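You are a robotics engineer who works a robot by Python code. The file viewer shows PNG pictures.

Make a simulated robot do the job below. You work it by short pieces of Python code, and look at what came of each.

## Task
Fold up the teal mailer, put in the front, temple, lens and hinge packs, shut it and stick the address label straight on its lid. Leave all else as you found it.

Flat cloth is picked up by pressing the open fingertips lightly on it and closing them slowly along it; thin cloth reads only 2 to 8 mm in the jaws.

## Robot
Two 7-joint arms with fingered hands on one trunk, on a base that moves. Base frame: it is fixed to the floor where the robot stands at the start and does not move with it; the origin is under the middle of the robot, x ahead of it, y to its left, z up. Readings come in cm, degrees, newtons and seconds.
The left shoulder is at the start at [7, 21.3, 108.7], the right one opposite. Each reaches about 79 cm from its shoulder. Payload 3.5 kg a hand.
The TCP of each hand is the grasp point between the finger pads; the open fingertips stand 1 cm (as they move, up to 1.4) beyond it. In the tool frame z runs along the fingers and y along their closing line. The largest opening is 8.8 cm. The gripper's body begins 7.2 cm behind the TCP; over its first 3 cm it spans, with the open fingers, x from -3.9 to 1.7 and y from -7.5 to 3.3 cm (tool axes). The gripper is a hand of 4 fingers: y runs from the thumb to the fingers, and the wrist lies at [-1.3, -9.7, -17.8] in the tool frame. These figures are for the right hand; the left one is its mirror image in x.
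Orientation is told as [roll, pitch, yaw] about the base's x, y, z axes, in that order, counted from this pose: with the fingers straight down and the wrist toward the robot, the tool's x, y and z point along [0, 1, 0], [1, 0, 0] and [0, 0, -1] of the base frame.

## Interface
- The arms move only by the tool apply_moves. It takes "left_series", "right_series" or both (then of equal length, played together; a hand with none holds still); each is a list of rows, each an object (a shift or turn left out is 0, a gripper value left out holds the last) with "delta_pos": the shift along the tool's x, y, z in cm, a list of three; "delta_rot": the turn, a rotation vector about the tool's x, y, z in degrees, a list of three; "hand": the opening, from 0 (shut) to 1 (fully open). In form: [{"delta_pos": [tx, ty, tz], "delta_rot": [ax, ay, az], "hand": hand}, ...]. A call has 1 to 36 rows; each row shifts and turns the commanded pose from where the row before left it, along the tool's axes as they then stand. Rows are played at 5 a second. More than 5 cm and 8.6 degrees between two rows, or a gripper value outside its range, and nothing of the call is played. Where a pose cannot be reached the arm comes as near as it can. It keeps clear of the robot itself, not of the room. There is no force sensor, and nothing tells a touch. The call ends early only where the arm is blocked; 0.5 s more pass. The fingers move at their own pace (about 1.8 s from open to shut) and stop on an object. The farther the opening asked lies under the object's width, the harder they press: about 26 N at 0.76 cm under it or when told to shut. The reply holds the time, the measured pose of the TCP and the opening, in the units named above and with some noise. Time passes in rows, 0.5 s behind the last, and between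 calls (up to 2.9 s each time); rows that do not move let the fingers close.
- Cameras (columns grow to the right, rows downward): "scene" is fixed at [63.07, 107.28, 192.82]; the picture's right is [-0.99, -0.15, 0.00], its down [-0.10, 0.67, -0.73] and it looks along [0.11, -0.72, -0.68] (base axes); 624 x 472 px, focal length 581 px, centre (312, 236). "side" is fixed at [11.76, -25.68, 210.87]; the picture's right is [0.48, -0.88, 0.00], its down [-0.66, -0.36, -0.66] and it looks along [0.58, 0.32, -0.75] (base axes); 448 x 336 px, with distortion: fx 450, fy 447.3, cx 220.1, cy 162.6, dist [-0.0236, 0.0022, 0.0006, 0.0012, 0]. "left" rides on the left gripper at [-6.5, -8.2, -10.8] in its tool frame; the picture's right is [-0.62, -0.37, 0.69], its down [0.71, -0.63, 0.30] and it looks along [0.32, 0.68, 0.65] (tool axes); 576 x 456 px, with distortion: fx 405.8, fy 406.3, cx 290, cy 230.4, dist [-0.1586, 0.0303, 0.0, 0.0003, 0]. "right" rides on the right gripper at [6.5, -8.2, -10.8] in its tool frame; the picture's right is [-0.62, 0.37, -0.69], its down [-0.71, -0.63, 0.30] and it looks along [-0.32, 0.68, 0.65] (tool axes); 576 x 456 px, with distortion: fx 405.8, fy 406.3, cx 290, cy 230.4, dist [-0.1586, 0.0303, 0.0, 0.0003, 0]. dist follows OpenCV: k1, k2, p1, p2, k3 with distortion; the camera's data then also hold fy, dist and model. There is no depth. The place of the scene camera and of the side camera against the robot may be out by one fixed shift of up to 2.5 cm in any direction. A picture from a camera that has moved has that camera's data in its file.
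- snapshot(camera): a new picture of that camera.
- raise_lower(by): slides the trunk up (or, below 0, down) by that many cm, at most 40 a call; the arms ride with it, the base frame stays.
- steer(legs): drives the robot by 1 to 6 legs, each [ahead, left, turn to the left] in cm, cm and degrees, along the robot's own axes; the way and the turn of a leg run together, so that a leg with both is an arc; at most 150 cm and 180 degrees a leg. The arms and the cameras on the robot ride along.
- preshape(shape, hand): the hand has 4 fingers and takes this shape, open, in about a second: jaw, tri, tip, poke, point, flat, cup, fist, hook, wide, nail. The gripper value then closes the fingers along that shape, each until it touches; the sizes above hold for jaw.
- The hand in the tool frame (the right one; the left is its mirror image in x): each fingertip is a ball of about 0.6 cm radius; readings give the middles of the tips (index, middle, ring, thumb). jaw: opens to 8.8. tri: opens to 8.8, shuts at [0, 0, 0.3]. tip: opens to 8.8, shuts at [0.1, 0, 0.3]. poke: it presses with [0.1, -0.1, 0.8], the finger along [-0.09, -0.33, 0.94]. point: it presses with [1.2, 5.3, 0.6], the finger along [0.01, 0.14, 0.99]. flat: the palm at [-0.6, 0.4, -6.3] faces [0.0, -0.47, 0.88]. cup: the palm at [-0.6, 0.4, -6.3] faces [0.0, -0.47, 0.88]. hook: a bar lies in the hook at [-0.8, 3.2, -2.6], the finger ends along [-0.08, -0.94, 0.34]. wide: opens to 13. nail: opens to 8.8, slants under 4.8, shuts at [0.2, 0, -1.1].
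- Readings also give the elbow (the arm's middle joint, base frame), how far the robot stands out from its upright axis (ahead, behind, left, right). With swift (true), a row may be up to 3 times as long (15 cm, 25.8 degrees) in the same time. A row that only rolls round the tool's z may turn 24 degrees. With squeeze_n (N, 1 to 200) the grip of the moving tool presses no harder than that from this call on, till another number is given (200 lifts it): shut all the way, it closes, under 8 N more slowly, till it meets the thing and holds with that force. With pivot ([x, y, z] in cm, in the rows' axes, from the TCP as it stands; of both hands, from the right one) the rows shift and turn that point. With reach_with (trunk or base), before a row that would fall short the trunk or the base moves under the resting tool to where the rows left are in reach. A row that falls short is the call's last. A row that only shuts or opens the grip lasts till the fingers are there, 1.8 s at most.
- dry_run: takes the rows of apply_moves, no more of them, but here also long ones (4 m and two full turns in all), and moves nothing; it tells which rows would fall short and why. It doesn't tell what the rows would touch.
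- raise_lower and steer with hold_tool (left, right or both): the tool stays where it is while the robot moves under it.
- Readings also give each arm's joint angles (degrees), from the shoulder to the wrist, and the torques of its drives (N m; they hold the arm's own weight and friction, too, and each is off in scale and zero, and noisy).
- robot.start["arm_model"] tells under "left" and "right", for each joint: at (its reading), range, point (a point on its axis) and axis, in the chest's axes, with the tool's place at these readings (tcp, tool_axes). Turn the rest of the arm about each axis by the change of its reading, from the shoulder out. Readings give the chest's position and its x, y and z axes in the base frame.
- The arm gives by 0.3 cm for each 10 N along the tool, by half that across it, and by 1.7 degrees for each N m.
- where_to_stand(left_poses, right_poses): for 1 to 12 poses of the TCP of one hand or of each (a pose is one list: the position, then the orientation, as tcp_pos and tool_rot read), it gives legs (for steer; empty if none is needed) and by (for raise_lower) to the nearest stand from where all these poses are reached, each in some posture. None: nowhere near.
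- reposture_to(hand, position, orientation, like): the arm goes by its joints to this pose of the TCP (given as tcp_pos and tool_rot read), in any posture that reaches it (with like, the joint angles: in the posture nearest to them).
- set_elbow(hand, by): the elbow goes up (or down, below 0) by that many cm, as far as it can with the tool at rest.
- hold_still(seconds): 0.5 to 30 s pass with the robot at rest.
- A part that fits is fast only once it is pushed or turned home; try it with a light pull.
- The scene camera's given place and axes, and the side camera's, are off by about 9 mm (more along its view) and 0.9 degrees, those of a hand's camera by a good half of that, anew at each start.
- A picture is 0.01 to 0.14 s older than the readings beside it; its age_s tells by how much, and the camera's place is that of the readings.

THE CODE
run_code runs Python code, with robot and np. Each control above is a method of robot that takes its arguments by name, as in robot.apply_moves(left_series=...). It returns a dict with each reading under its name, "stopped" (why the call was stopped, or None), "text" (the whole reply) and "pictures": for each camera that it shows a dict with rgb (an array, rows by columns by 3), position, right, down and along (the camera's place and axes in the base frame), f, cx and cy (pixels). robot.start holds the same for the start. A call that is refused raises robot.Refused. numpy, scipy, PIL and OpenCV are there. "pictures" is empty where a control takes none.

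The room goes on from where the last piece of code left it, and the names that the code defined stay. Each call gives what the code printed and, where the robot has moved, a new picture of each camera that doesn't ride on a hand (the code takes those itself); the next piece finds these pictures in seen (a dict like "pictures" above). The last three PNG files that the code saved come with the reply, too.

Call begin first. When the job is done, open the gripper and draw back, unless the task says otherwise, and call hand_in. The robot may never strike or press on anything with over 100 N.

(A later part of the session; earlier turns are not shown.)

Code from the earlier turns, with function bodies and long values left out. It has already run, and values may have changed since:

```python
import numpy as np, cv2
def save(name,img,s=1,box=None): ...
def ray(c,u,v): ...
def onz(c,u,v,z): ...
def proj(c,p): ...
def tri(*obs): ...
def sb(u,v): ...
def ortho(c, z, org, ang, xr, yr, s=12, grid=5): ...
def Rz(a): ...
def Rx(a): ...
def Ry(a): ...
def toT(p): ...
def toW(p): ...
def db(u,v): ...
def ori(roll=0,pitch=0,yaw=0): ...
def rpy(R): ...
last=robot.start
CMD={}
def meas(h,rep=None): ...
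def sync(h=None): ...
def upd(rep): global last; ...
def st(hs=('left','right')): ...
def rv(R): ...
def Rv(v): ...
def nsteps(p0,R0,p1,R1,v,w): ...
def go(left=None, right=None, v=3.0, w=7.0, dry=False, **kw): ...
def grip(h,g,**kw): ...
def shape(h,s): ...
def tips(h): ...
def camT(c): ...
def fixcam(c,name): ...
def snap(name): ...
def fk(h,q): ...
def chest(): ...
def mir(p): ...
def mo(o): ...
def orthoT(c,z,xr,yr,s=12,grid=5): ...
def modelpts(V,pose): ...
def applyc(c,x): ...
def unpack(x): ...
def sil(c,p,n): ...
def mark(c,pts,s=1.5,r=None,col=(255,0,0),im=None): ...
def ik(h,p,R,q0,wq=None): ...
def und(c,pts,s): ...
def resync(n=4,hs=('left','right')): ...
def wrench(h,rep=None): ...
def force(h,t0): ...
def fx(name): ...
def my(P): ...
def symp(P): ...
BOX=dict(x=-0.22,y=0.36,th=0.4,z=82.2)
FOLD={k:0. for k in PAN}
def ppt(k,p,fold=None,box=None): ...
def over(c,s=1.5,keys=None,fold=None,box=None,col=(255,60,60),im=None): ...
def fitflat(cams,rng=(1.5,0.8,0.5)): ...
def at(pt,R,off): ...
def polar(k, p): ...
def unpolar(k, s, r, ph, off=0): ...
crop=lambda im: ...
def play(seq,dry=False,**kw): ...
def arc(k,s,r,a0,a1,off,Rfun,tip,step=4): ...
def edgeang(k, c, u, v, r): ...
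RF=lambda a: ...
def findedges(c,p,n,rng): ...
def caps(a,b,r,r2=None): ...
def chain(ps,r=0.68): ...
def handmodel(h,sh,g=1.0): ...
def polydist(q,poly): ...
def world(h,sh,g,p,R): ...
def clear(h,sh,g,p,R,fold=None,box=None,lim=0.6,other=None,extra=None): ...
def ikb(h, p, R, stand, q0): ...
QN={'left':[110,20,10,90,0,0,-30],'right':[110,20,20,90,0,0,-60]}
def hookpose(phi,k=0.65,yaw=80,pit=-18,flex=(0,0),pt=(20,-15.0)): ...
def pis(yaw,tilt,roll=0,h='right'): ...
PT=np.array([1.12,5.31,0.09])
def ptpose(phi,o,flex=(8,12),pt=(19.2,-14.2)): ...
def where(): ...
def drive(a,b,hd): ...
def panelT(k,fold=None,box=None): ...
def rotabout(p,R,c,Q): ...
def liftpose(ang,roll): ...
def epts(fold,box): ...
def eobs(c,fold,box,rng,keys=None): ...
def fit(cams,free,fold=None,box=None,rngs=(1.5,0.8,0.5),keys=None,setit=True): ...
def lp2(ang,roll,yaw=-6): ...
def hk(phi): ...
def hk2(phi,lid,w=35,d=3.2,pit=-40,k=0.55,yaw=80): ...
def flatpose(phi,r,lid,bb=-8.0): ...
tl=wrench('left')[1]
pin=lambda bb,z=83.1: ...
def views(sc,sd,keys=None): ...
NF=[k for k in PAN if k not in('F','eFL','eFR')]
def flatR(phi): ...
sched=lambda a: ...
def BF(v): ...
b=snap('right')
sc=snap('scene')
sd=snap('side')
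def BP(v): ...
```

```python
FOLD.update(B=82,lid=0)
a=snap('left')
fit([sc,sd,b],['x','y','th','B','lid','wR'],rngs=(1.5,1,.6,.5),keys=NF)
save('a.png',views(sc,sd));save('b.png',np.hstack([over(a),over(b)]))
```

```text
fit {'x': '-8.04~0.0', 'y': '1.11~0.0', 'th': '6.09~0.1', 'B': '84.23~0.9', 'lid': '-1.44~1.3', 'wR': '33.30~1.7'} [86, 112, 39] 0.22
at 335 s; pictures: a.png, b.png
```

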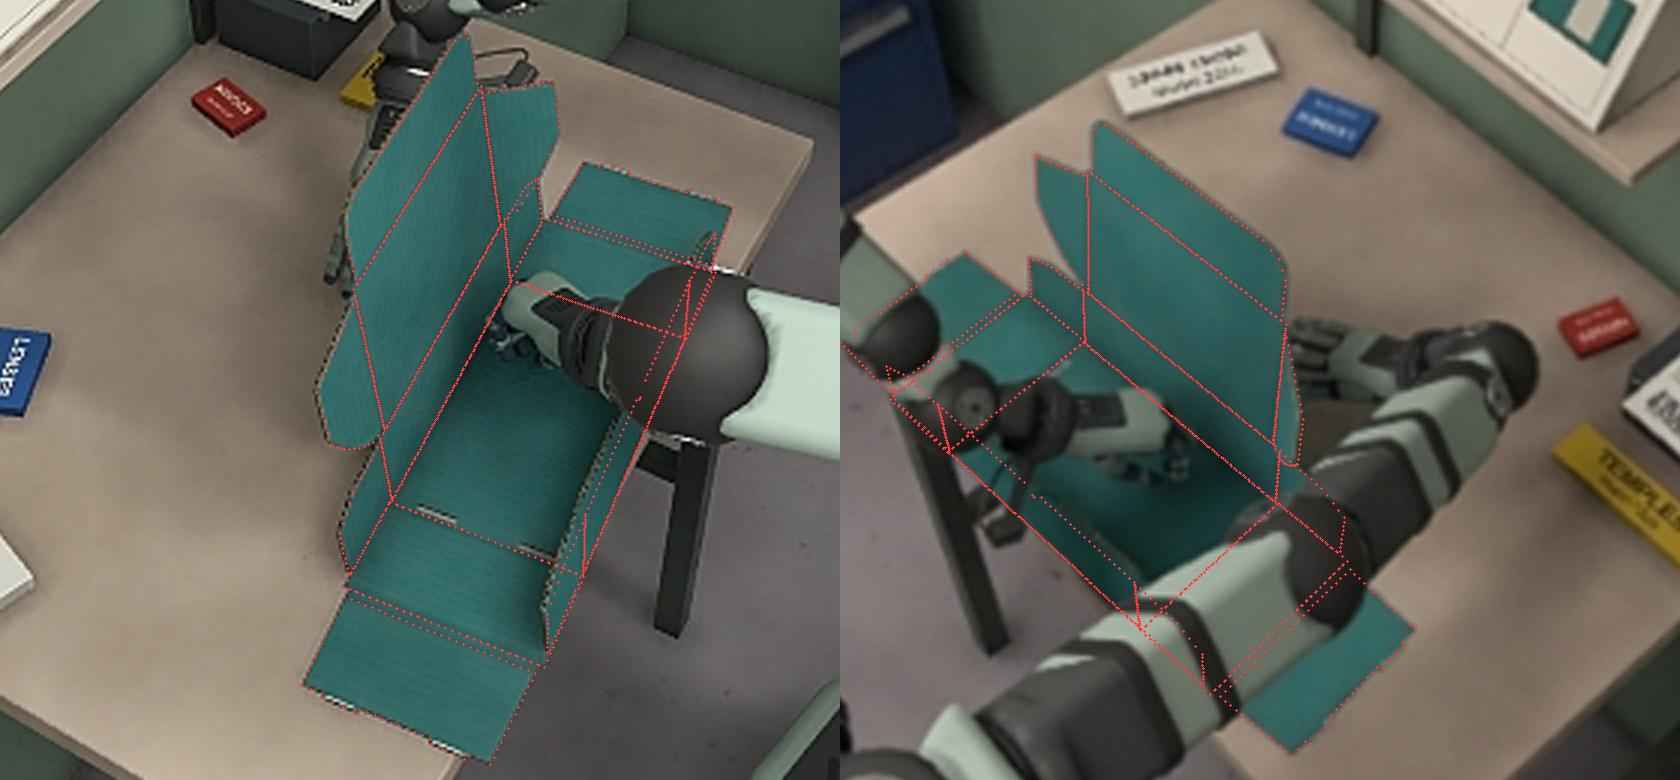

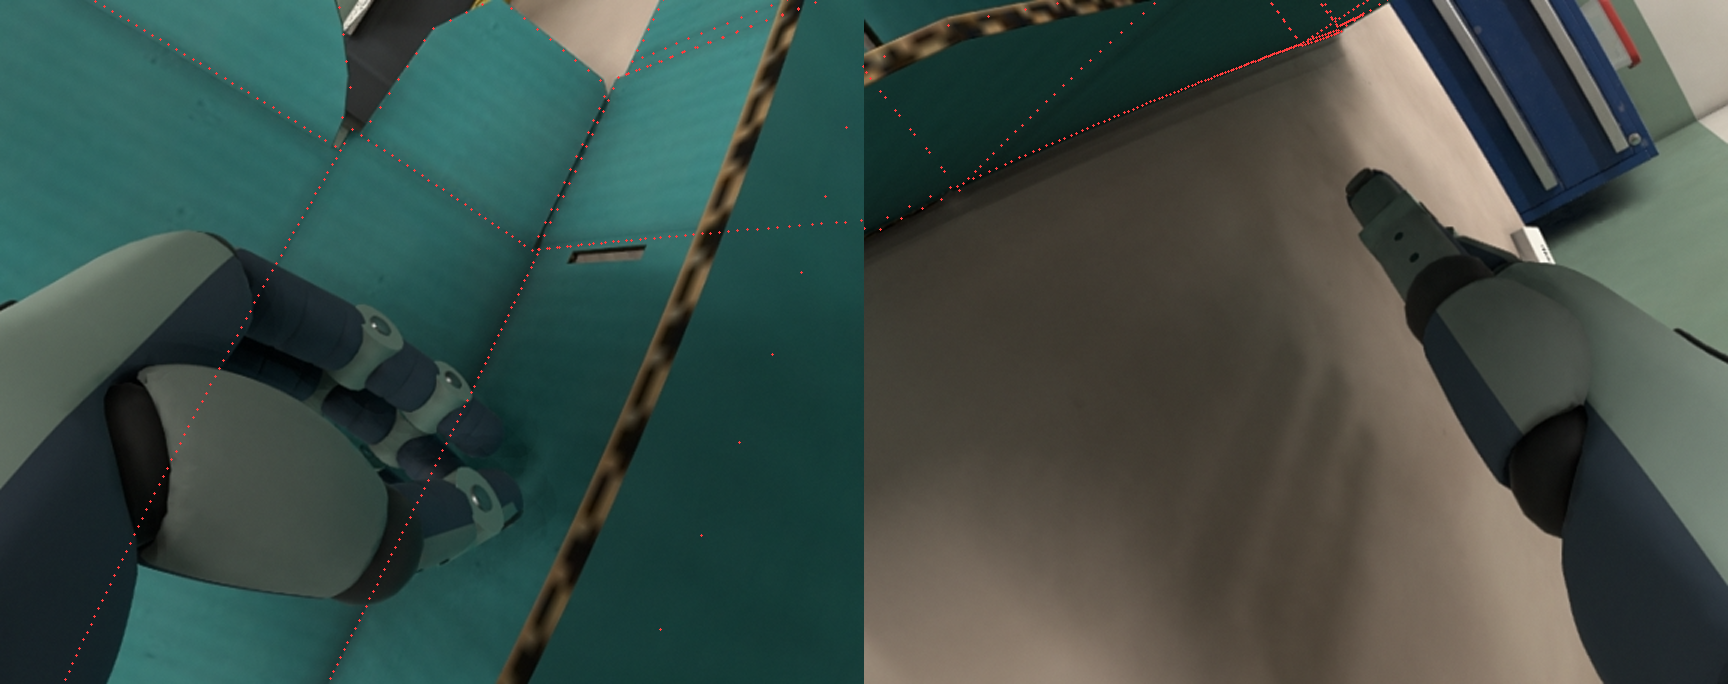

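```python
FOLD.update(F=97,lid=0)
R=Rz(BOX['th'])@ori(0,-15,-30);p=BP([-2.2,-4.5,0])
print(clear('left','jaw',0,p+[0,0,1.1],R,{**FOLD,'B':125}))
go(left=[(p+[0,0,2.4],R)],v=1.5);go(left=(p+[0,0,0.1],R),v=0.4);st(['left'])
go(right=[flatpose(a,7,0,-7.0)[:2] for a in (72,80)],v=1.5)
go(right=[flatpose(a,*sched(a),-7.0)[:2] for a in list(np.arange(84,121,4))+[123]],v=1)
b=snap('right');FOLD.update(B=123);i1=over(b)
upd(robot.hold_still(seconds=8))
go(right=[flatpose(a,*sched(a),-7.0)[:2] for a in np.arange(120,67,-6)],v=1.5)
upd(robot.hold_still(seconds=3))
b=snap('right');sc=snap('scene');sd=snap('side');FOLD.update(B=88,lid=0)
fit([sc,sd,b],['x','y','th','B','lid','wR'],rngs=(1.5,1,.6,.5),keys=NF)
save('a.png',views(sc,sd));save('b.png',np.hstack([i1,over(b)]))
```

```text
thenar/F:-0.6 thumb/base:0.0 middle/base:0.2 thumb/table:0.2 index/base:0.3 middle/table:0.3 index/table:0.4 palm/F:0.4 ring/base:0.5
l: p=[-9.92 -3.64 83.28] rpy=[ -0.1 -15.4 -23.7] w=0.49 jaw err=[-0.17 -0.04  0.98] rerr=[-0.2 -0.3  0.2] q= [100   4  36 110  -2  47 -51] elb [-25.  20. 122.]
fit {'x': '-8.08~0.0', 'y': '1.01~0.1', 'th': '6.11~0.1', 'B': '93.49~0.5', 'lid': '-8.75~0.7', 'wR': '33.08~13.5'} [50, 72, 13] 0.17
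at 355 s; pictures: scene, side, a.png, b.png
```

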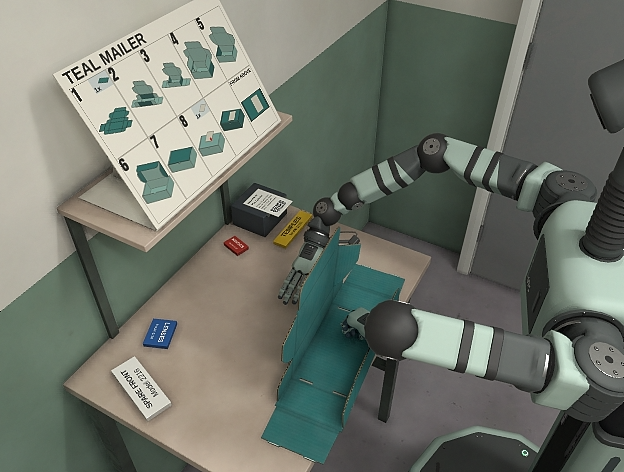

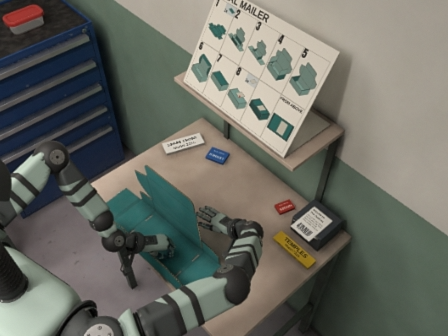

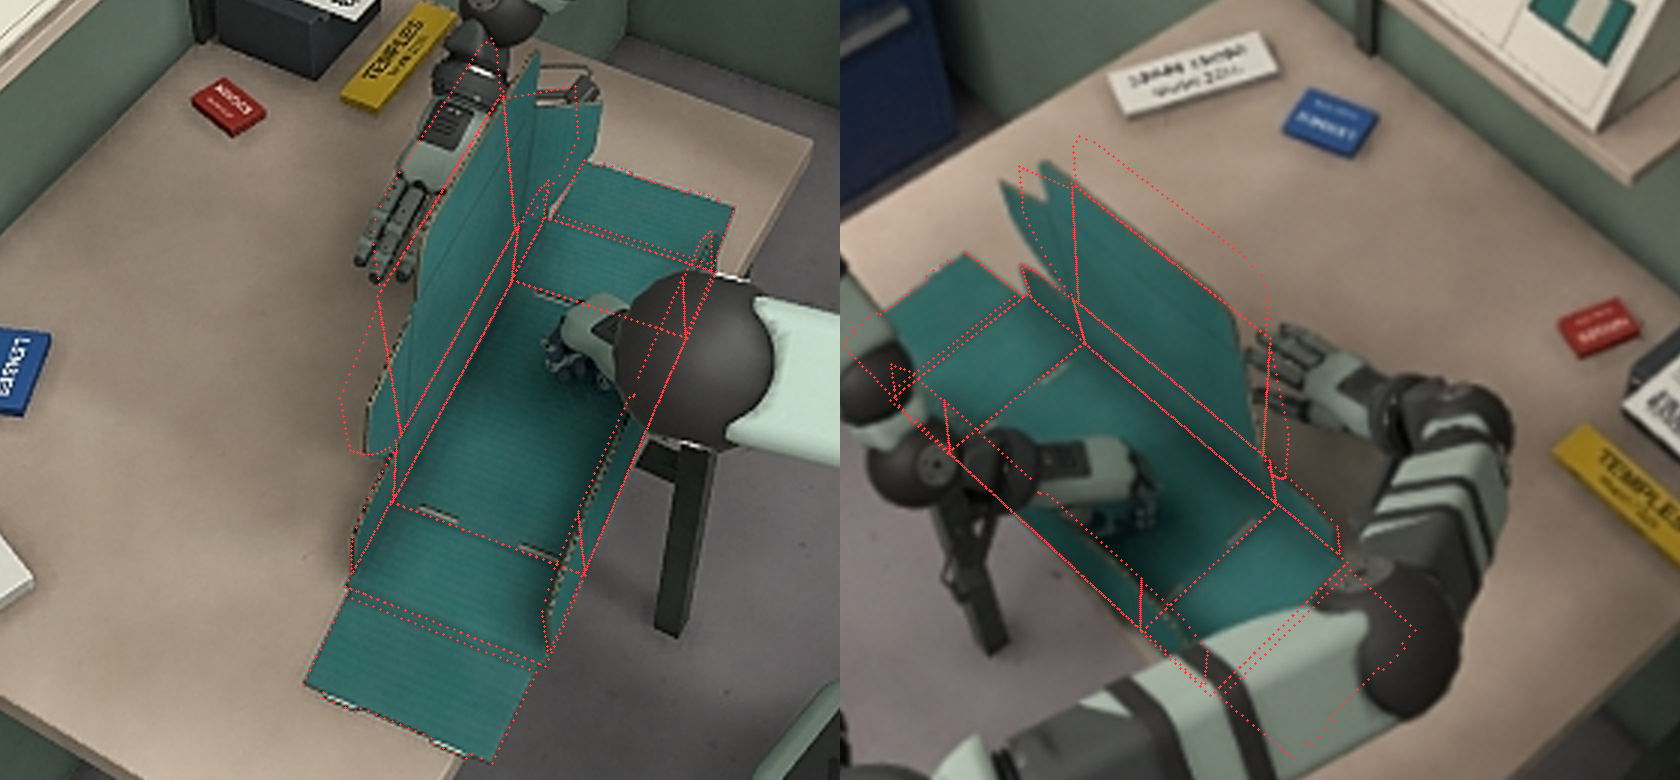

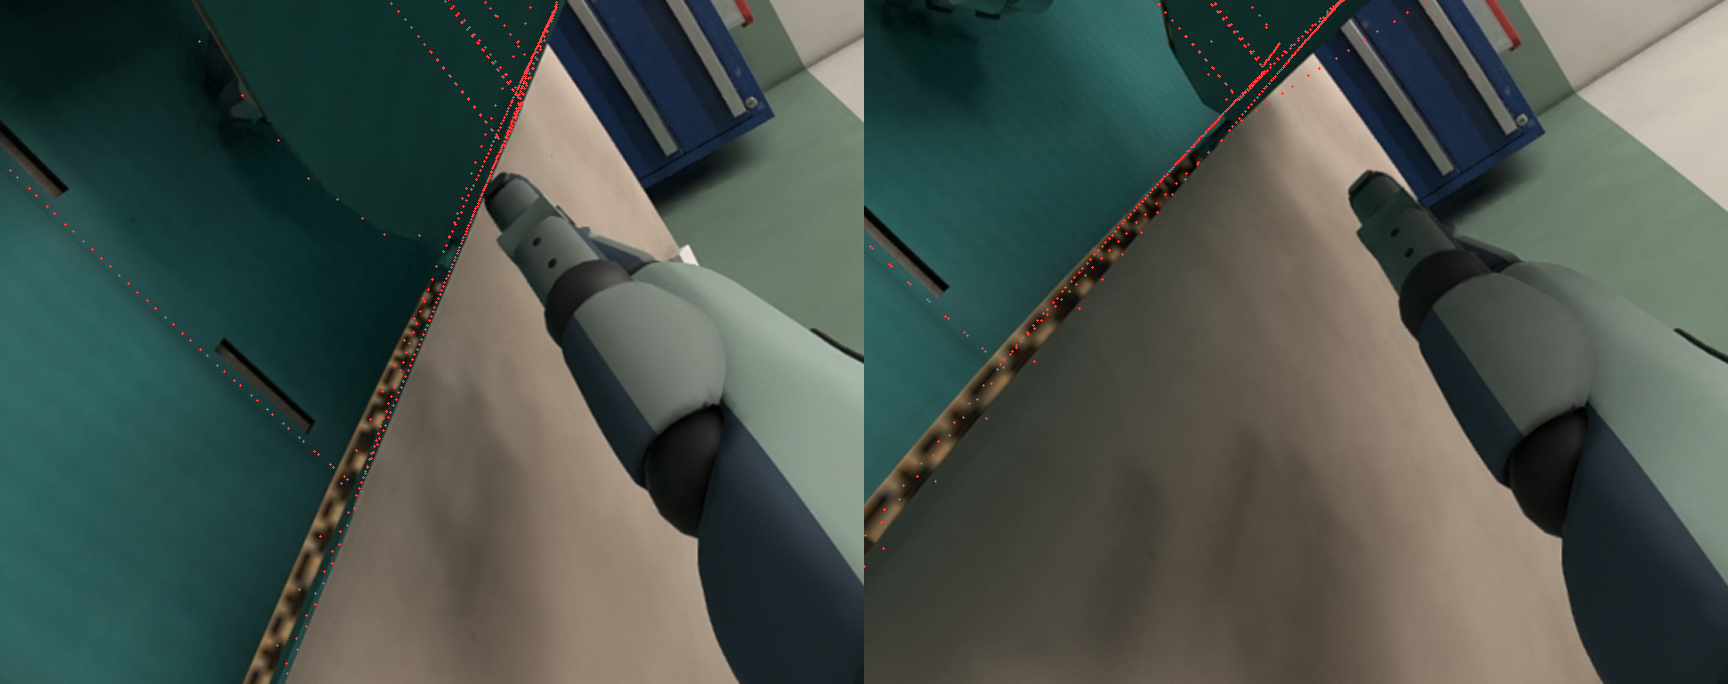

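```python
FOLD.update(B=95,lid=0)
fit([sc,sd,b],['x','y','th','B','lid'],rngs=(1,.6,.5),keys=NF)
def PTh(h): return PT*[-1,1,1] if h=='left' else PT
def earpose(k,beta,r=5.0,hgt=3.3,pit=-28,off=0.82):
    sg=1 if k[-1]=='L' else -1;h='left' if sg>0 else 'right';fr=k[1]=='F'
    f={**FOLD,k:beta,k[1]:92}
    yaw=np.interp(beta,[0,130],[55,105] if fr else [105,65])
    R=Rz(BOX['th'])@ori(0,pit,-sg*yaw)
    q=ppt(k,[(-1 if fr else 1)*(7.5+hgt),sg*(11.45+r),-off],f)
    return at(q,R,PTh(h)),R,f
def holdpose(h,xb=-1.2,yb=4.5,dz=0):
    sg=1 if h=='left' else -1
    return BP([xb,sg*yb,dz]),Rz(BOX['th'])@ori(0,0,-sg*85)
S=(-55,-4,6,118)
for k,h,o in [('eBR','right','left'),('eFR','right','left'),('eBL','left','right'),('eFL','left','right')]:
    q=QN[h];hp=holdpose(o,dz=0.9);print(k,'hold',clear(o,'jaw',1,*hp,lim=0.0),ikb(o,*hp,S,QN[o])[:2])
    for be in(-15,0,45,90,130):
        p,R,f=earpose(k,be);q,e,w=ikb(h,p,R,S,q);print('  ',be,q,e,clear(h,'point',1,p,R,f,other=(o,'jaw',1,*hp)))
```

```text
fit {'x': '-8.09~0.0', 'y': '1.03~0.1', 'th': '6.10~0.1', 'B': '94.10~0.4', 'lid': '0.70~0.5'} [68, 109, 13] 0.19
eBR hold middle/base:-0.2 index/base:-0.1 middle/table:-0.0 thumb/base:-0.0 (array([112.,   6.,  13.,  97., -23., -12., -80.]), 0.0)
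   -15 [  71.   19.   59.   11.   -0.  -92. -124.] 2.97 index/eBR:0.0 thumb/eBR:0.5
   0 [  70.   19.   59.   11.    0.  -94. -125.] 2.31 index/eBR:0.0
   45 [  76.   41.   61.   54.    1.  -68. -123.] 0.0 index/eBR:0.0
   90 [  76.   54.   63.   82.   -1.  -40. -119.] 0.0 index/eBR:0.0
   130 [  73.   56.   66.   95.   -5.  -19. -114.] 0.0 index/eBR:0.0
eFR hold middle/base:-0.2 index/base:-0.1 middle/table:-0.0 thumb/base:-0.0 (array([112.,   6.,  13.,  97., -23., -12., -80.]), 0.0)
   -15 [ 104.   65.    3.  120.  -41.   -8. -120.] 0.0 index/eFR:0.0
   0 [ 104.   64.    5.  118.  -41.   -9. -117.] 0.0 index/eFR:0.0
   45 [ 100.   52.   13.   98.  -39.  -28. -106.] 0.0 index/eFR:0.0
   90 [  92.   41.   24.   79.  -40.  -46. -100.] 0.0 index/eFR:0.0
   130 [ 86.  32.  31.  66. -39. -60. -99.] 0.0 index/eFR:0.0
eBL hold wrist/wR:-0.7 middle/base:-0.2 index/base:-0.1 middle/table:-0.0 thumb/base:-0.0 (array([110.,  12.,  22.,  97., -13., -13., -86.]), 0.0)
   -15 [  71.   19.   59.   11.   -0.  -92. -125.] 2.97 index/eBL:0.0 thumb/eBL:0.5
   0 [  70.   20.   59.   11.    0.  -94. -125.] 2.3 index/eBL:0.0
   45 [  76.   41.   61.   54.    1.  -68. -123.] 0.0 index/eBL:0.0
   90 [  76.   54.   63.   82.   -1.  -41. -119.] 0.0 index/eBL:0.0
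   130 [  73.   57.   66.   95.   -5.  -19. -114.] 0.0 index/eBL:0.0
eFL hold wrist/wR:-0.7 middle/base:-0.2 index/base:-0.1 middle/table:-0.0 thumb/base:-0.0 (array([110.,  12.,  22.,  97., -13., -13., -86.]), 0.0)
   -15 [ 105.   59.   -2.  119.  -48.   -7. -118.] 0.0 index/eFL:0.0
   0 [ 105.   59.   -1.  117.  -48.   -8. -115.] 0.0 index/eFL:0.0
   45 [ 100.   49.    8.   97.  -46.  -27. -103.] 0.0 index/eFL:0.0
   90 [ 92.  39.  19.  78. -47. -44. -96.] 0.0 index/eFL:0.0
   130 [ 86.  31.  28.  64. -46. -59. -94.] 0.0 index/eFL:0.0
at 355 s; pictures: none, as the robot has not moved
```

```python
def press(h,p,R,over_=1.0,z0=83.3):
    # come down on the base and press with 'over_' cm of overdrive
    p=np.array(p,float)
    go(**{h:(np.r_[p[:2],z0+1.3],R)},v=1.5)
    dz=meas(h)[0][2]-CMD[h][0][2]
    go(**{h:(np.r_[p[:2],z0-over_-dz],R)},v=0.45)
go(right=(CMD['right'][0]+BF([1,-12,3]),),left=(CMD['left'][0]+BF([1,2,4]),),v=2)
shape('right','point')
hp=holdpose('left')
go(left=[(hp[0]+[0,0,10],hp[1])],v=2)
grip('left',1.0);press('left',*hp);st()
pth=[earpose('eBR',be)[:2] for be in [-18]+list(np.arange(-8,129,8))]
pre=(pth[0][0]+BF([0,-6,2]),pth[0][1])
print(go(right=[pre]+pth,dry=True)[:200])
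```

```text
l: p=[-9.77  5.06 83.12] rpy=[  0.6  -1.2 -78.9] w=7.96 jaw err=[-0.01 -0.32  0.84] rerr=[-1.1 -0.8  0. ] q= [107   8  21  88 -17 -23 -90] elb [-27.  22. 124.]
r: p=[  9.01 -19.91  87.83] rpy=[  0.1 -14.4  91.8] w=0.0 point err=[-0.16  0.12 -0.03] rerr=[-0.2  0.1 -0.1] q= [  94   43   43   58   -5  -56 -103] elb [-14. -41. 118.]
right hand would fall short: row 4 (row 4: the arm is stretched; short by 0.7 cm and 3.0 degrees; another posture of the arm reaches the last pose; with reach_with the robot looks for a place from whi
at 370 s; pictures: scene, side
```

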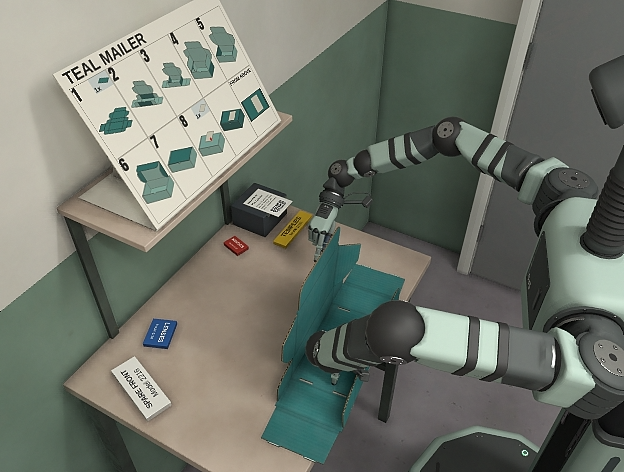

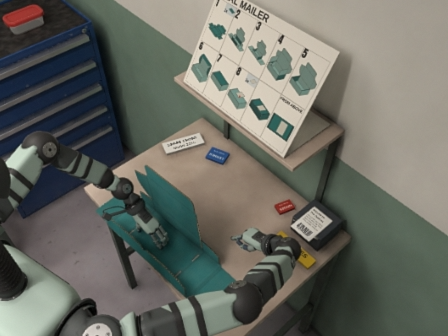

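```python
def earpose(k,beta,hgt=3.3,pit=-28,off=0.82):
    sg=1 if k[-1]=='L' else -1;h='left' if sg>0 else 'right';fr=k[1]=='F'
    f={**FOLD,k:beta,k[1]:93}
    yaw=np.interp(beta,[0,130],[55,105]) if fr else np.interp(beta,[0,40,130],[90,90,65])
    r=np.interp(beta,[0,60],[5.6,5.2])
    R=Rz(BOX['th'])@ori(0,pit,-sg*yaw)
    q=ppt(k,[(-1 if fr else 1)*(7.5+hgt),sg*(11.45+r),-off],f)
    return at(q,R,PTh(h)),R,f
pth=[earpose('eBR',be)[:2] for be in [-14]+list(np.arange(-6,131,8))]
pre=(pth[0][0]+BF([0,-4,1]),pth[0][1])
print(clear('right','point',1,*earpose('eBR',0)))
d=go(right=[pre]+pth,dry=True);print(d[:200])
if d.startswith('every'):
    go(right=[pre,pth[0]],v=2);go(right=pth[1:9],v=1)
    FOLD['eBR']=50;i1=over(snap('right'))
    go(right=pth[9:],v=1);FOLD['eBR']=130
    a=snap('left');b=snap('right');save('a.png',np.hstack([i1,over(b)]));save('b.png',over(a))
    upd(robot.hold_still(seconds=5));st()
```

```text
index/eBR:0.0
every row is in reach
right fingertips at the last pose, as now bent (base frame): [[68.1, 17.5, 85.0], [65.0, 10.7, 86.8], [65.7, 9.5, 87.1], [65.8, 15.3, 86.1]]
l: p=[-9.78  5.1  83.15] rpy=[  0.5  -1.4 -79. ] w=7.71 jaw err=[-0.02 -0.27  0.87] rerr=[-1.3 -0.8 -0.1] q= [106   8  21  87 -17 -23 -90] elb [-27.  23. 124.]
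r: p=[ -4.87 -12.15  82.79] rpy=[  0.4 -27.7  70.9] w=0.0 point err=[-0.04  0.04 -0.06] rerr=[-0.2  0.4 -0. ] q= [  81   59   48  105  -20   -6 -110] elb [-19. -48. 114.]
at 390 s; pictures: scene, side, a.png, b.png
```

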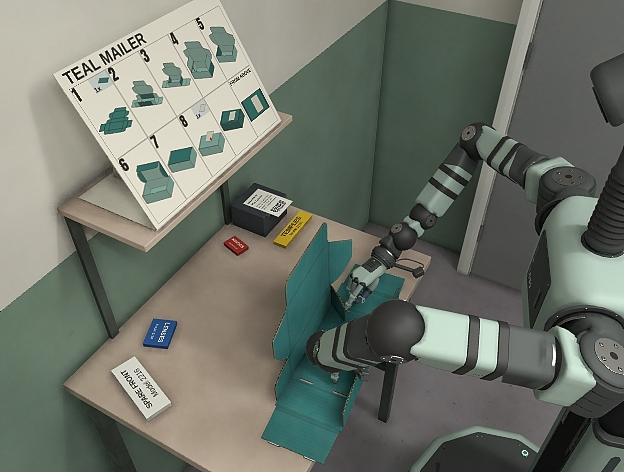

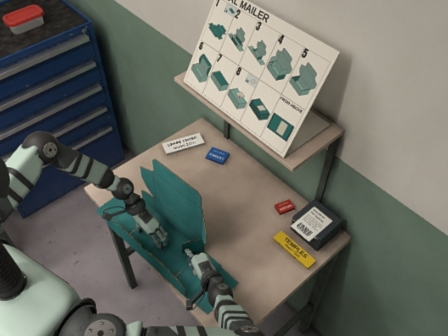

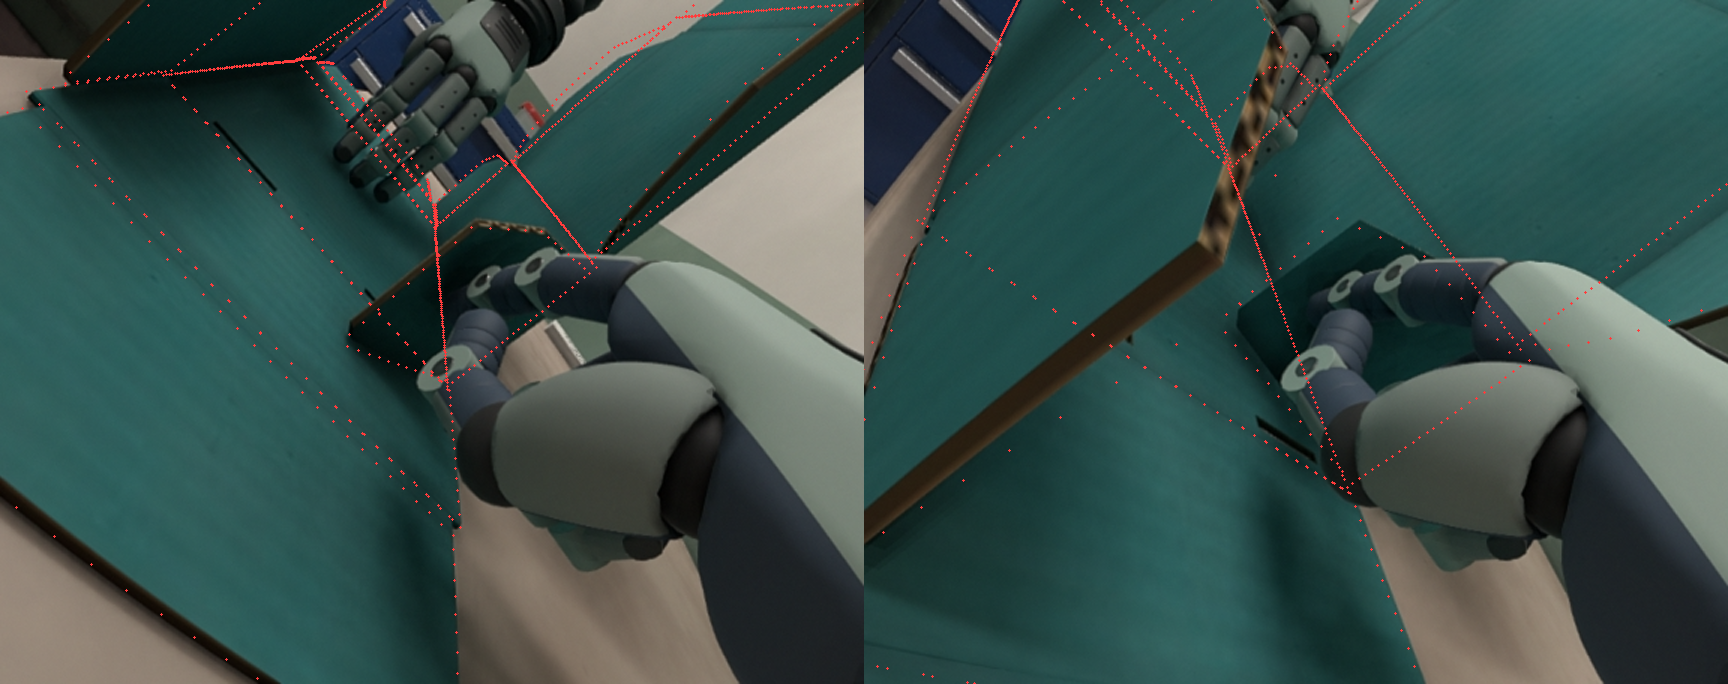

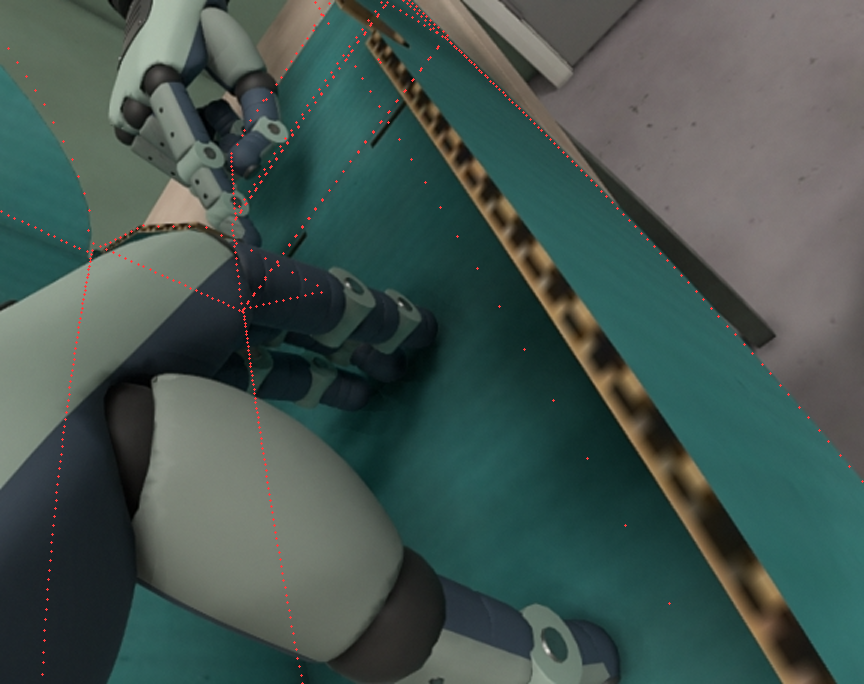

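```python
go(right=[earpose('eBR',be)[:2] for be in (120,110,100,90,80)],v=1.5)
go(right=[(CMD['right'][0]+BF([0,-4,2]),),(BP([-1,-20,14]),Rz(BOX['th'])@ori(0,5,65))],v=2.5)
FOLD.update(eBR=92,B=92,F=93)
a=snap('left');b=snap('right');sc=snap('scene');sd=snap('side')
save('a.png',np.hstack([over(a),over(b)]));save('b.png',views(sc,sd))
```

```text
at 399 s; pictures: scene, side, a.png, b.png
```

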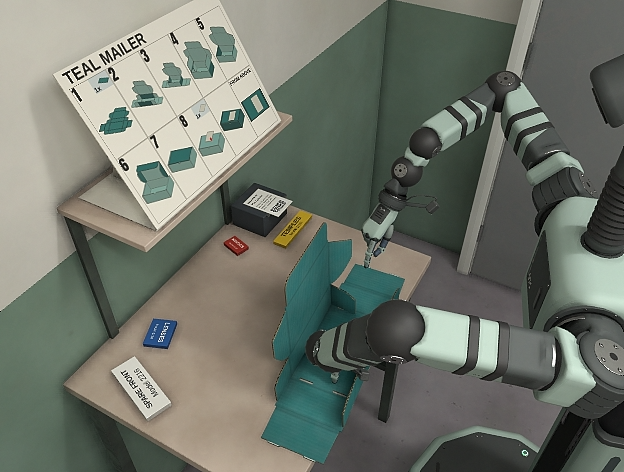

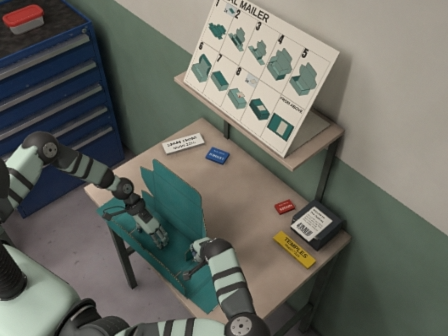

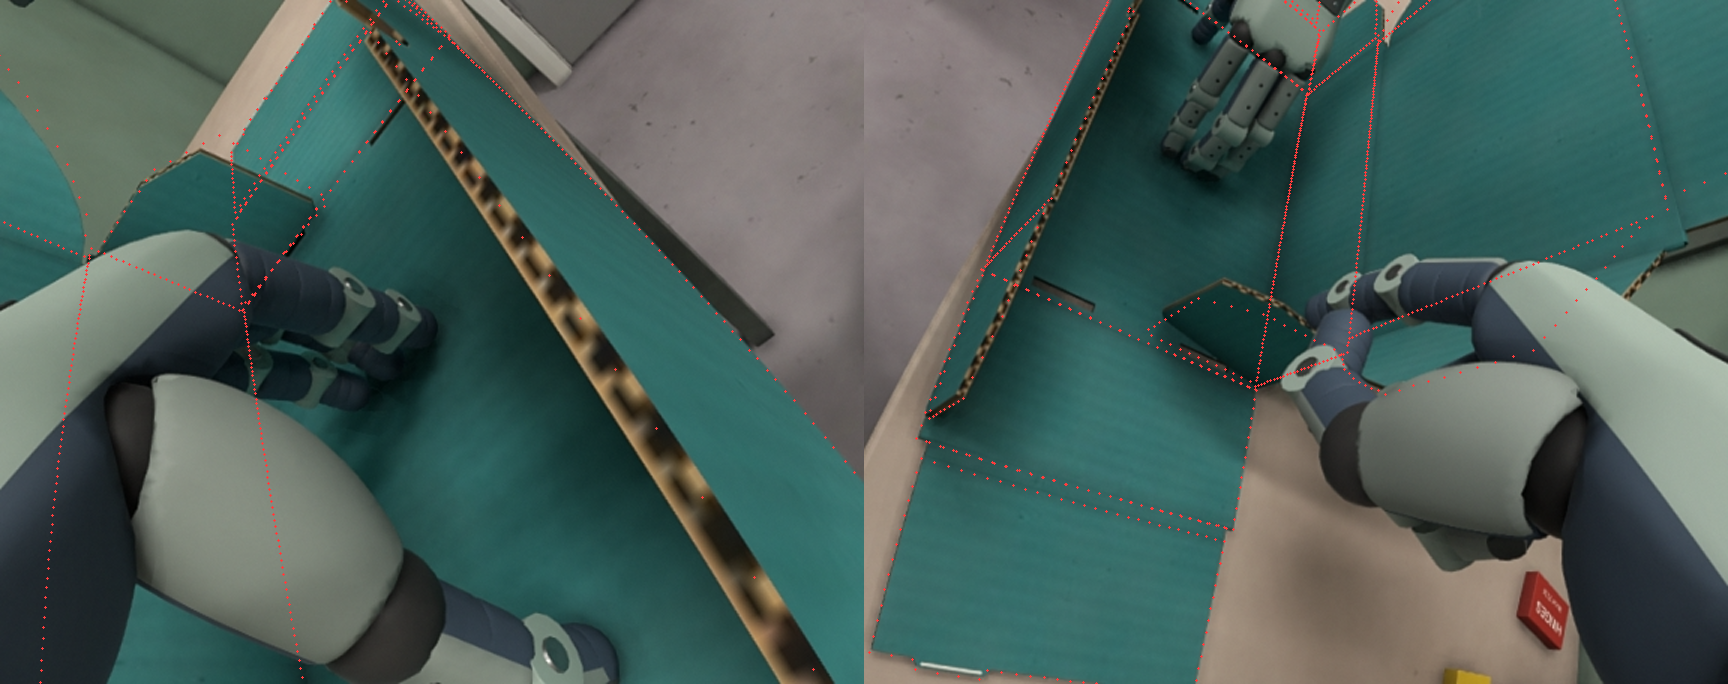

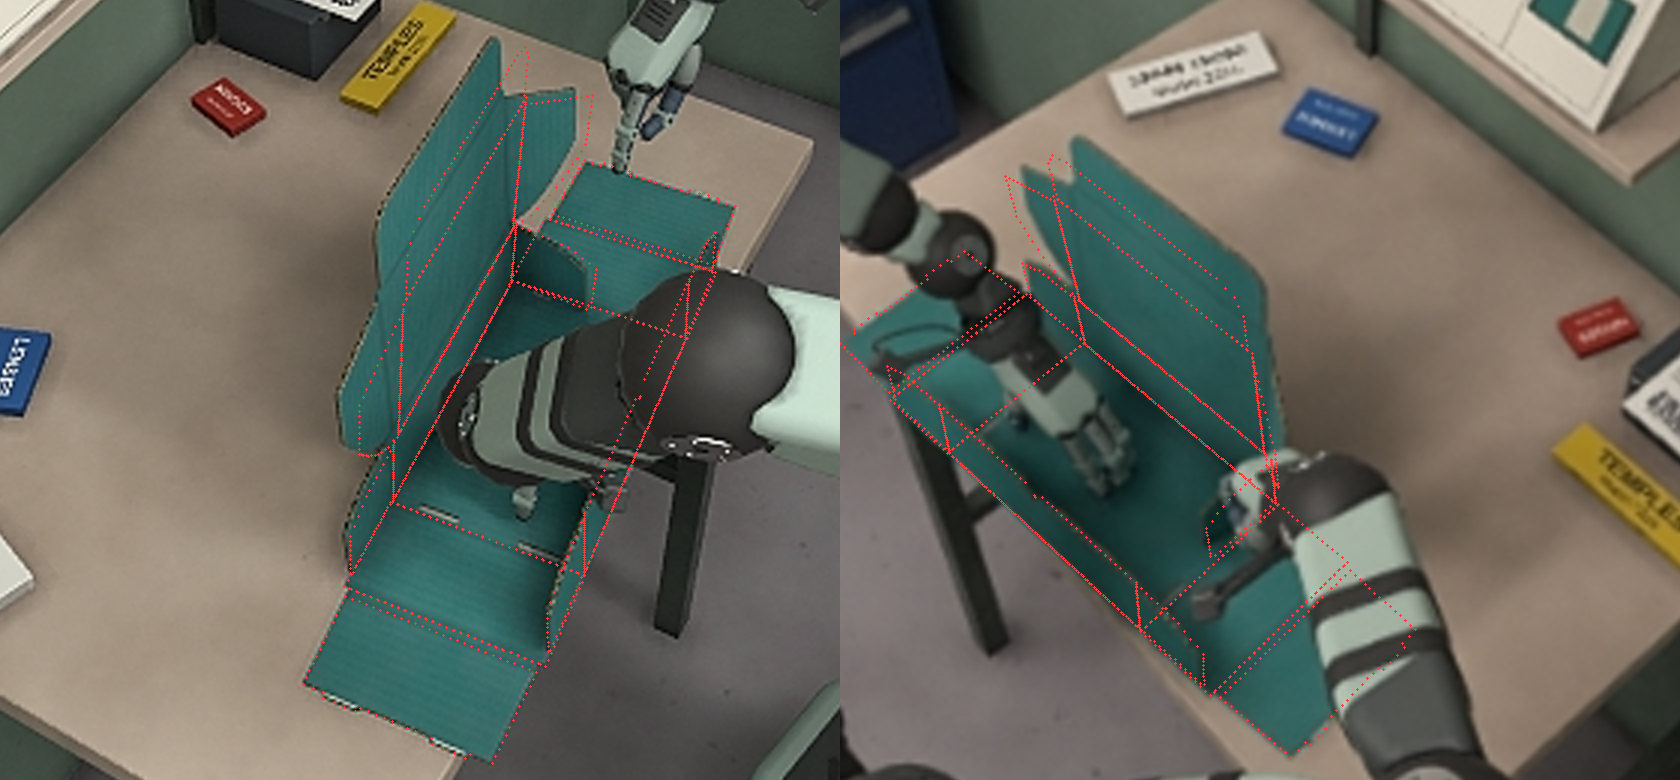

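```python
FOLD.update(eBR=100,B=88,F=93)
pth=[earpose('eFR',be)[:2] for be in [-18]+list(np.arange(-6,131,8))]
pre=[(pth[0][0]+BF([0,-3,12]),pth[0][1]),(pth[0][0]+BF([0,-3,1]),pth[0][1])]
for be in (-18,0,60,100,130): print(clear('right','point',1,*earpose('eFR',be),other=('left','jaw',1,*meas('left'))))
d=go(right=pre+pth,dry=True);print(d[:200])
if d.startswith('every'):
    go(right=pre+[pth[0]],v=2.5);go(right=pth[1:],v=1);FOLD['eFR']=130;t1=last['clock']
    i1=over(snap('right'))
    upd(robot.hold_still(seconds=6));print(last['clock']-t1)
    go(right=[earpose('eFR',be)[:2] for be in (120,110,100,90,80)],v=1.5)
    go(right=[(CMD['right'][0]+BF([0,-4,2]),),(BP([1,-20,14]),Rz(BOX['th'])@ori(0,5,65))],v=2.5)
    FOLD.update(eFR=98,F=90)
    b=snap('right');save('a.png',np.hstack([i1,over(b)]))
```

```text
index/eFR:0.0
index/eFR:0.0
index/eFR:0.0
index/eFR:0.0
index/eFR:0.0
right hand would fall short: row 5 (row 5: joint 4 at its end (1 is at the shoulder); short by 2.2 cm and 6.0 degrees; another posture of the arm reaches the last pose; with reach_with the robot looks
at 401 s; pictures: scene, side
```

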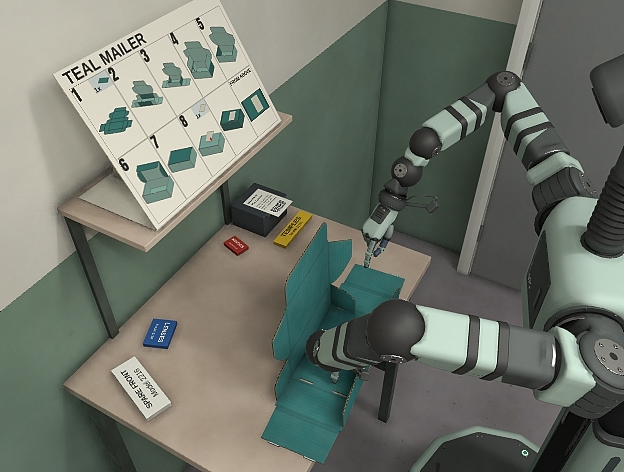

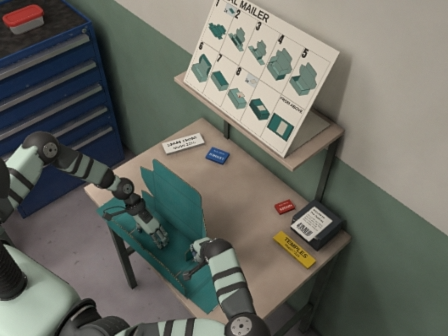

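```python
def earpose(k,beta,hgt=3.3,pit=-28,off=0.82):
    sg=1 if k[-1]=='L' else -1;h='left' if sg>0 else 'right';fr=k[1]=='F'
    f={**FOLD,k:beta,k[1]:92}
    yaw=np.interp(beta,[0,130],[76,105]) if fr else np.interp(beta,[0,40,130],[90,90,65])
    r=np.interp(beta,[0,60],[5.6,5.2])
    R=Rz(BOX['th'])@ori(0,pit,-sg*yaw)
    q=ppt(k,[(-1 if fr else 1)*(7.5+hgt),sg*(11.45+r),-off],f)
    return at(q,R,PTh(h)),R,f
def pathclear(h,sh,g,pth,f=None,other=None,lim=0.3,start=None):
    p0,R0=start or CMD[h];out=[]
    for i,x in enumerate(pth):
        p1,R1=x[0],x[1];n=nsteps(p0,R0,p1,R1,2,10)
        for t in np.arange(1,n+1)/n:
            s=clear(h,sh,g,p0+(p1-p0)*t,R0@Rv(rv(R0.T@R1)*t),f,other=other,lim=lim)
            if s: out.append(f'[{i}:{t:.1f}] {s}')
        p0,R0=p1,R1
    return out
pth=[earpose('eFR',be)[:2] for be in [-18]+list(np.arange(-6,131,8))]
pre=[(BP([-2,-27,6]),pth[0][1]),(pth[0][0]+BF([1,-7,2]),pth[0][1]),(pth[0][0]+BF([0,-3,0]),pth[0][1])]
print(pathclear('right','point',1,pre+[pth[0]]))
for be in (0,30,60,100,130): print(clear('right','point',1,*earpose('eFR',be),other=('left','jaw',1,*meas('left'))))
d=go(right=pre+pth,dry=True);print(d[:200])
if d.startswith('every'):
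    go(right=pre+[pth[0]],v=2.5);go(right=pth[1:],v=1);FOLD['eFR']=130;t1=last['clock']
    i1=over(snap('right'))
    upd(robot.hold_still(seconds=6));print(last['clock']-t1)
    go(right=[earpose('eFR',be)[:2] for be in (120,110,100,90,80)],v=1.5)
    go(right=[(CMD['right'][0]+BF([0,-4,2]),),(BP([1,-20,14]),Rz(BOX['th'])@ori(0,5,65))],v=2.5)
    FOLD.update(eFR=98,F=90)
    b=snap('right');save('a.png',np.hstack([i1,over(b)]))
```

```text
[]
index/eFR:0.0
index/eFR:0.0
index/eFR:0.0
index/eFR:0.0
index/eFR:0.0
every row is in reach
right fingertips at the last pose, as now bent (base frame): [[62.8, 19.2, 85.5], [64.8, 11.7, 86.9], [66.1, 11.2, 87.2], [62.5, 15.7, 86.2]]
6.099999999999966
at 422 s; pictures: scene, side, a.png
```

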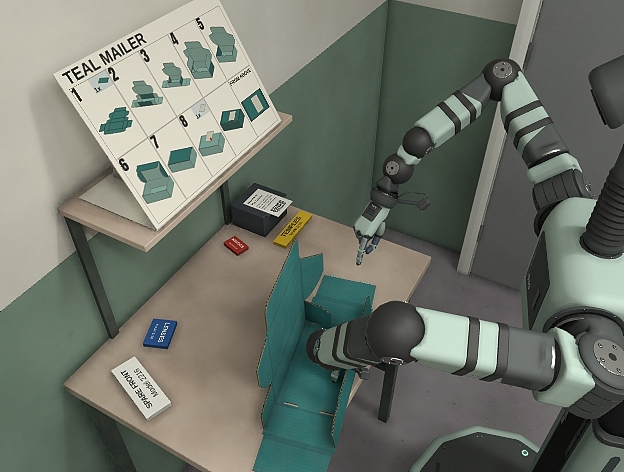

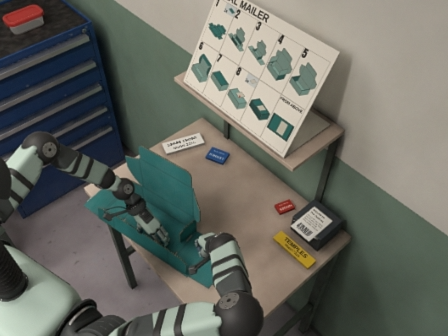

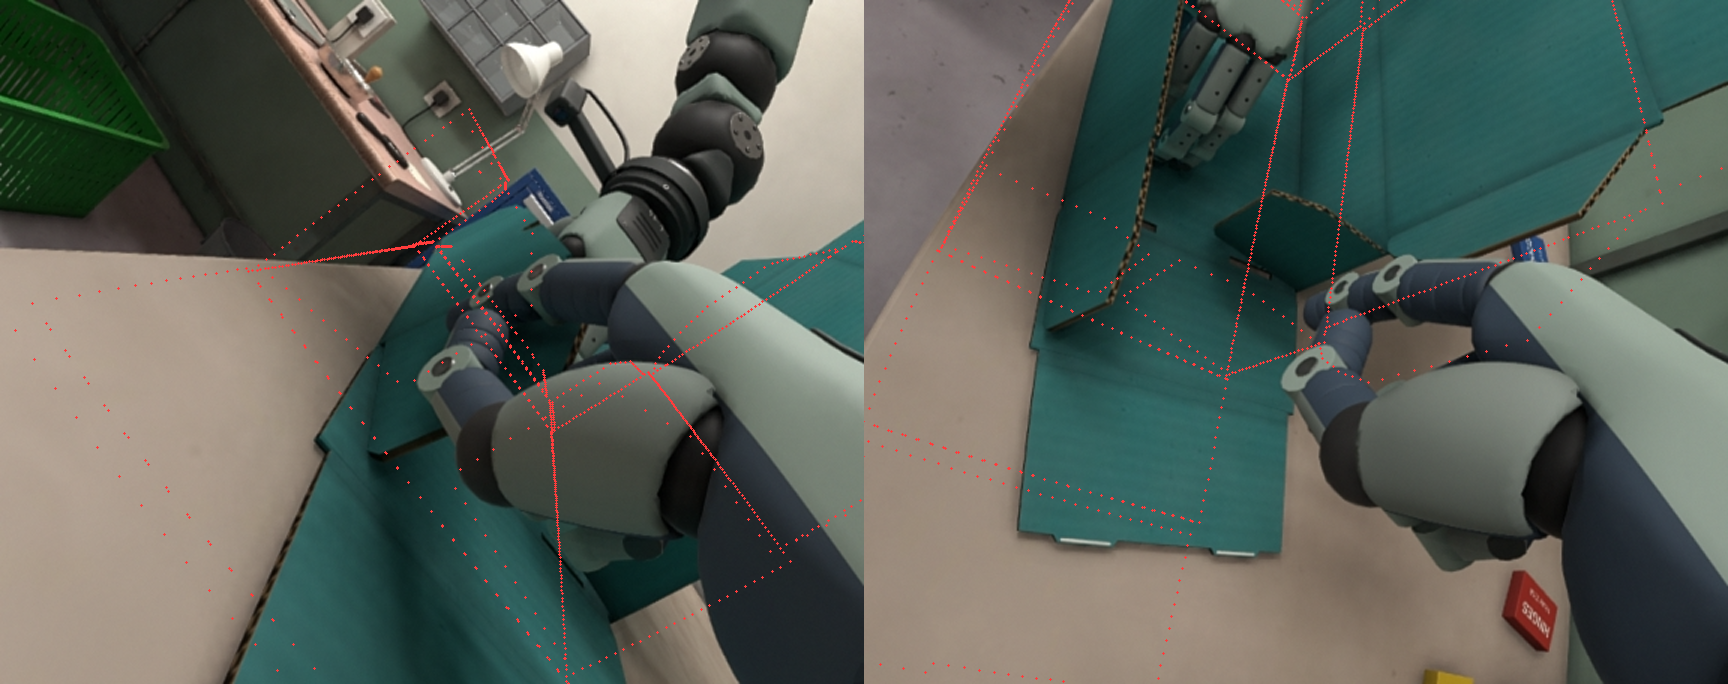

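```python
sc=snap('scene');sd=snap('side');a=snap('left')
BOX.update(x=-6,y=7.5,th=15);FOLD.update(eFR=10,F=112,B=88)
fit([sc,sd,b],['x','y','th','B'],rngs=(4,3,2,1.5,1,.6,.5),keys=NF)
save('a.png',np.hstack([over(a),over(b)]));save('b.png',views(sc,sd));st();print(tips('left'))
```

```text
fit {'x': '-6.39~0.0', 'y': '7.21~0.0', 'th': '14.14~0.1', 'B': '87.97~0.1'} [102, 133, 57] 0.36
l: p=[-9.7   4.84 83.07] rpy=[  0.8  -1.1 -78.9] w=7.66 jaw err=[ 0.06 -0.53  0.79] rerr=[-0.9 -1.   0. ] q= [107   8  23  88 -15 -23 -91] elb [-27.  23. 124.]
r: p=[ -5.13 -18.63  96.35] rpy=[ 0.2  5.  71.1] w=0.02 point err=[-0.16  0.12  0.15] rerr=[ 0.1  0.2 -0. ] q= [139  51  27 119  26 -12 -80] elb [-21. -46. 131.]
[[ -9.21  -0.24  82.95]
 [ -7.9    0.08  82.9 ]
 [ -6.51   0.35  83.1 ]
 [-10.69   9.39  82.86]]
at 425 s; pictures: a.png, b.png
```

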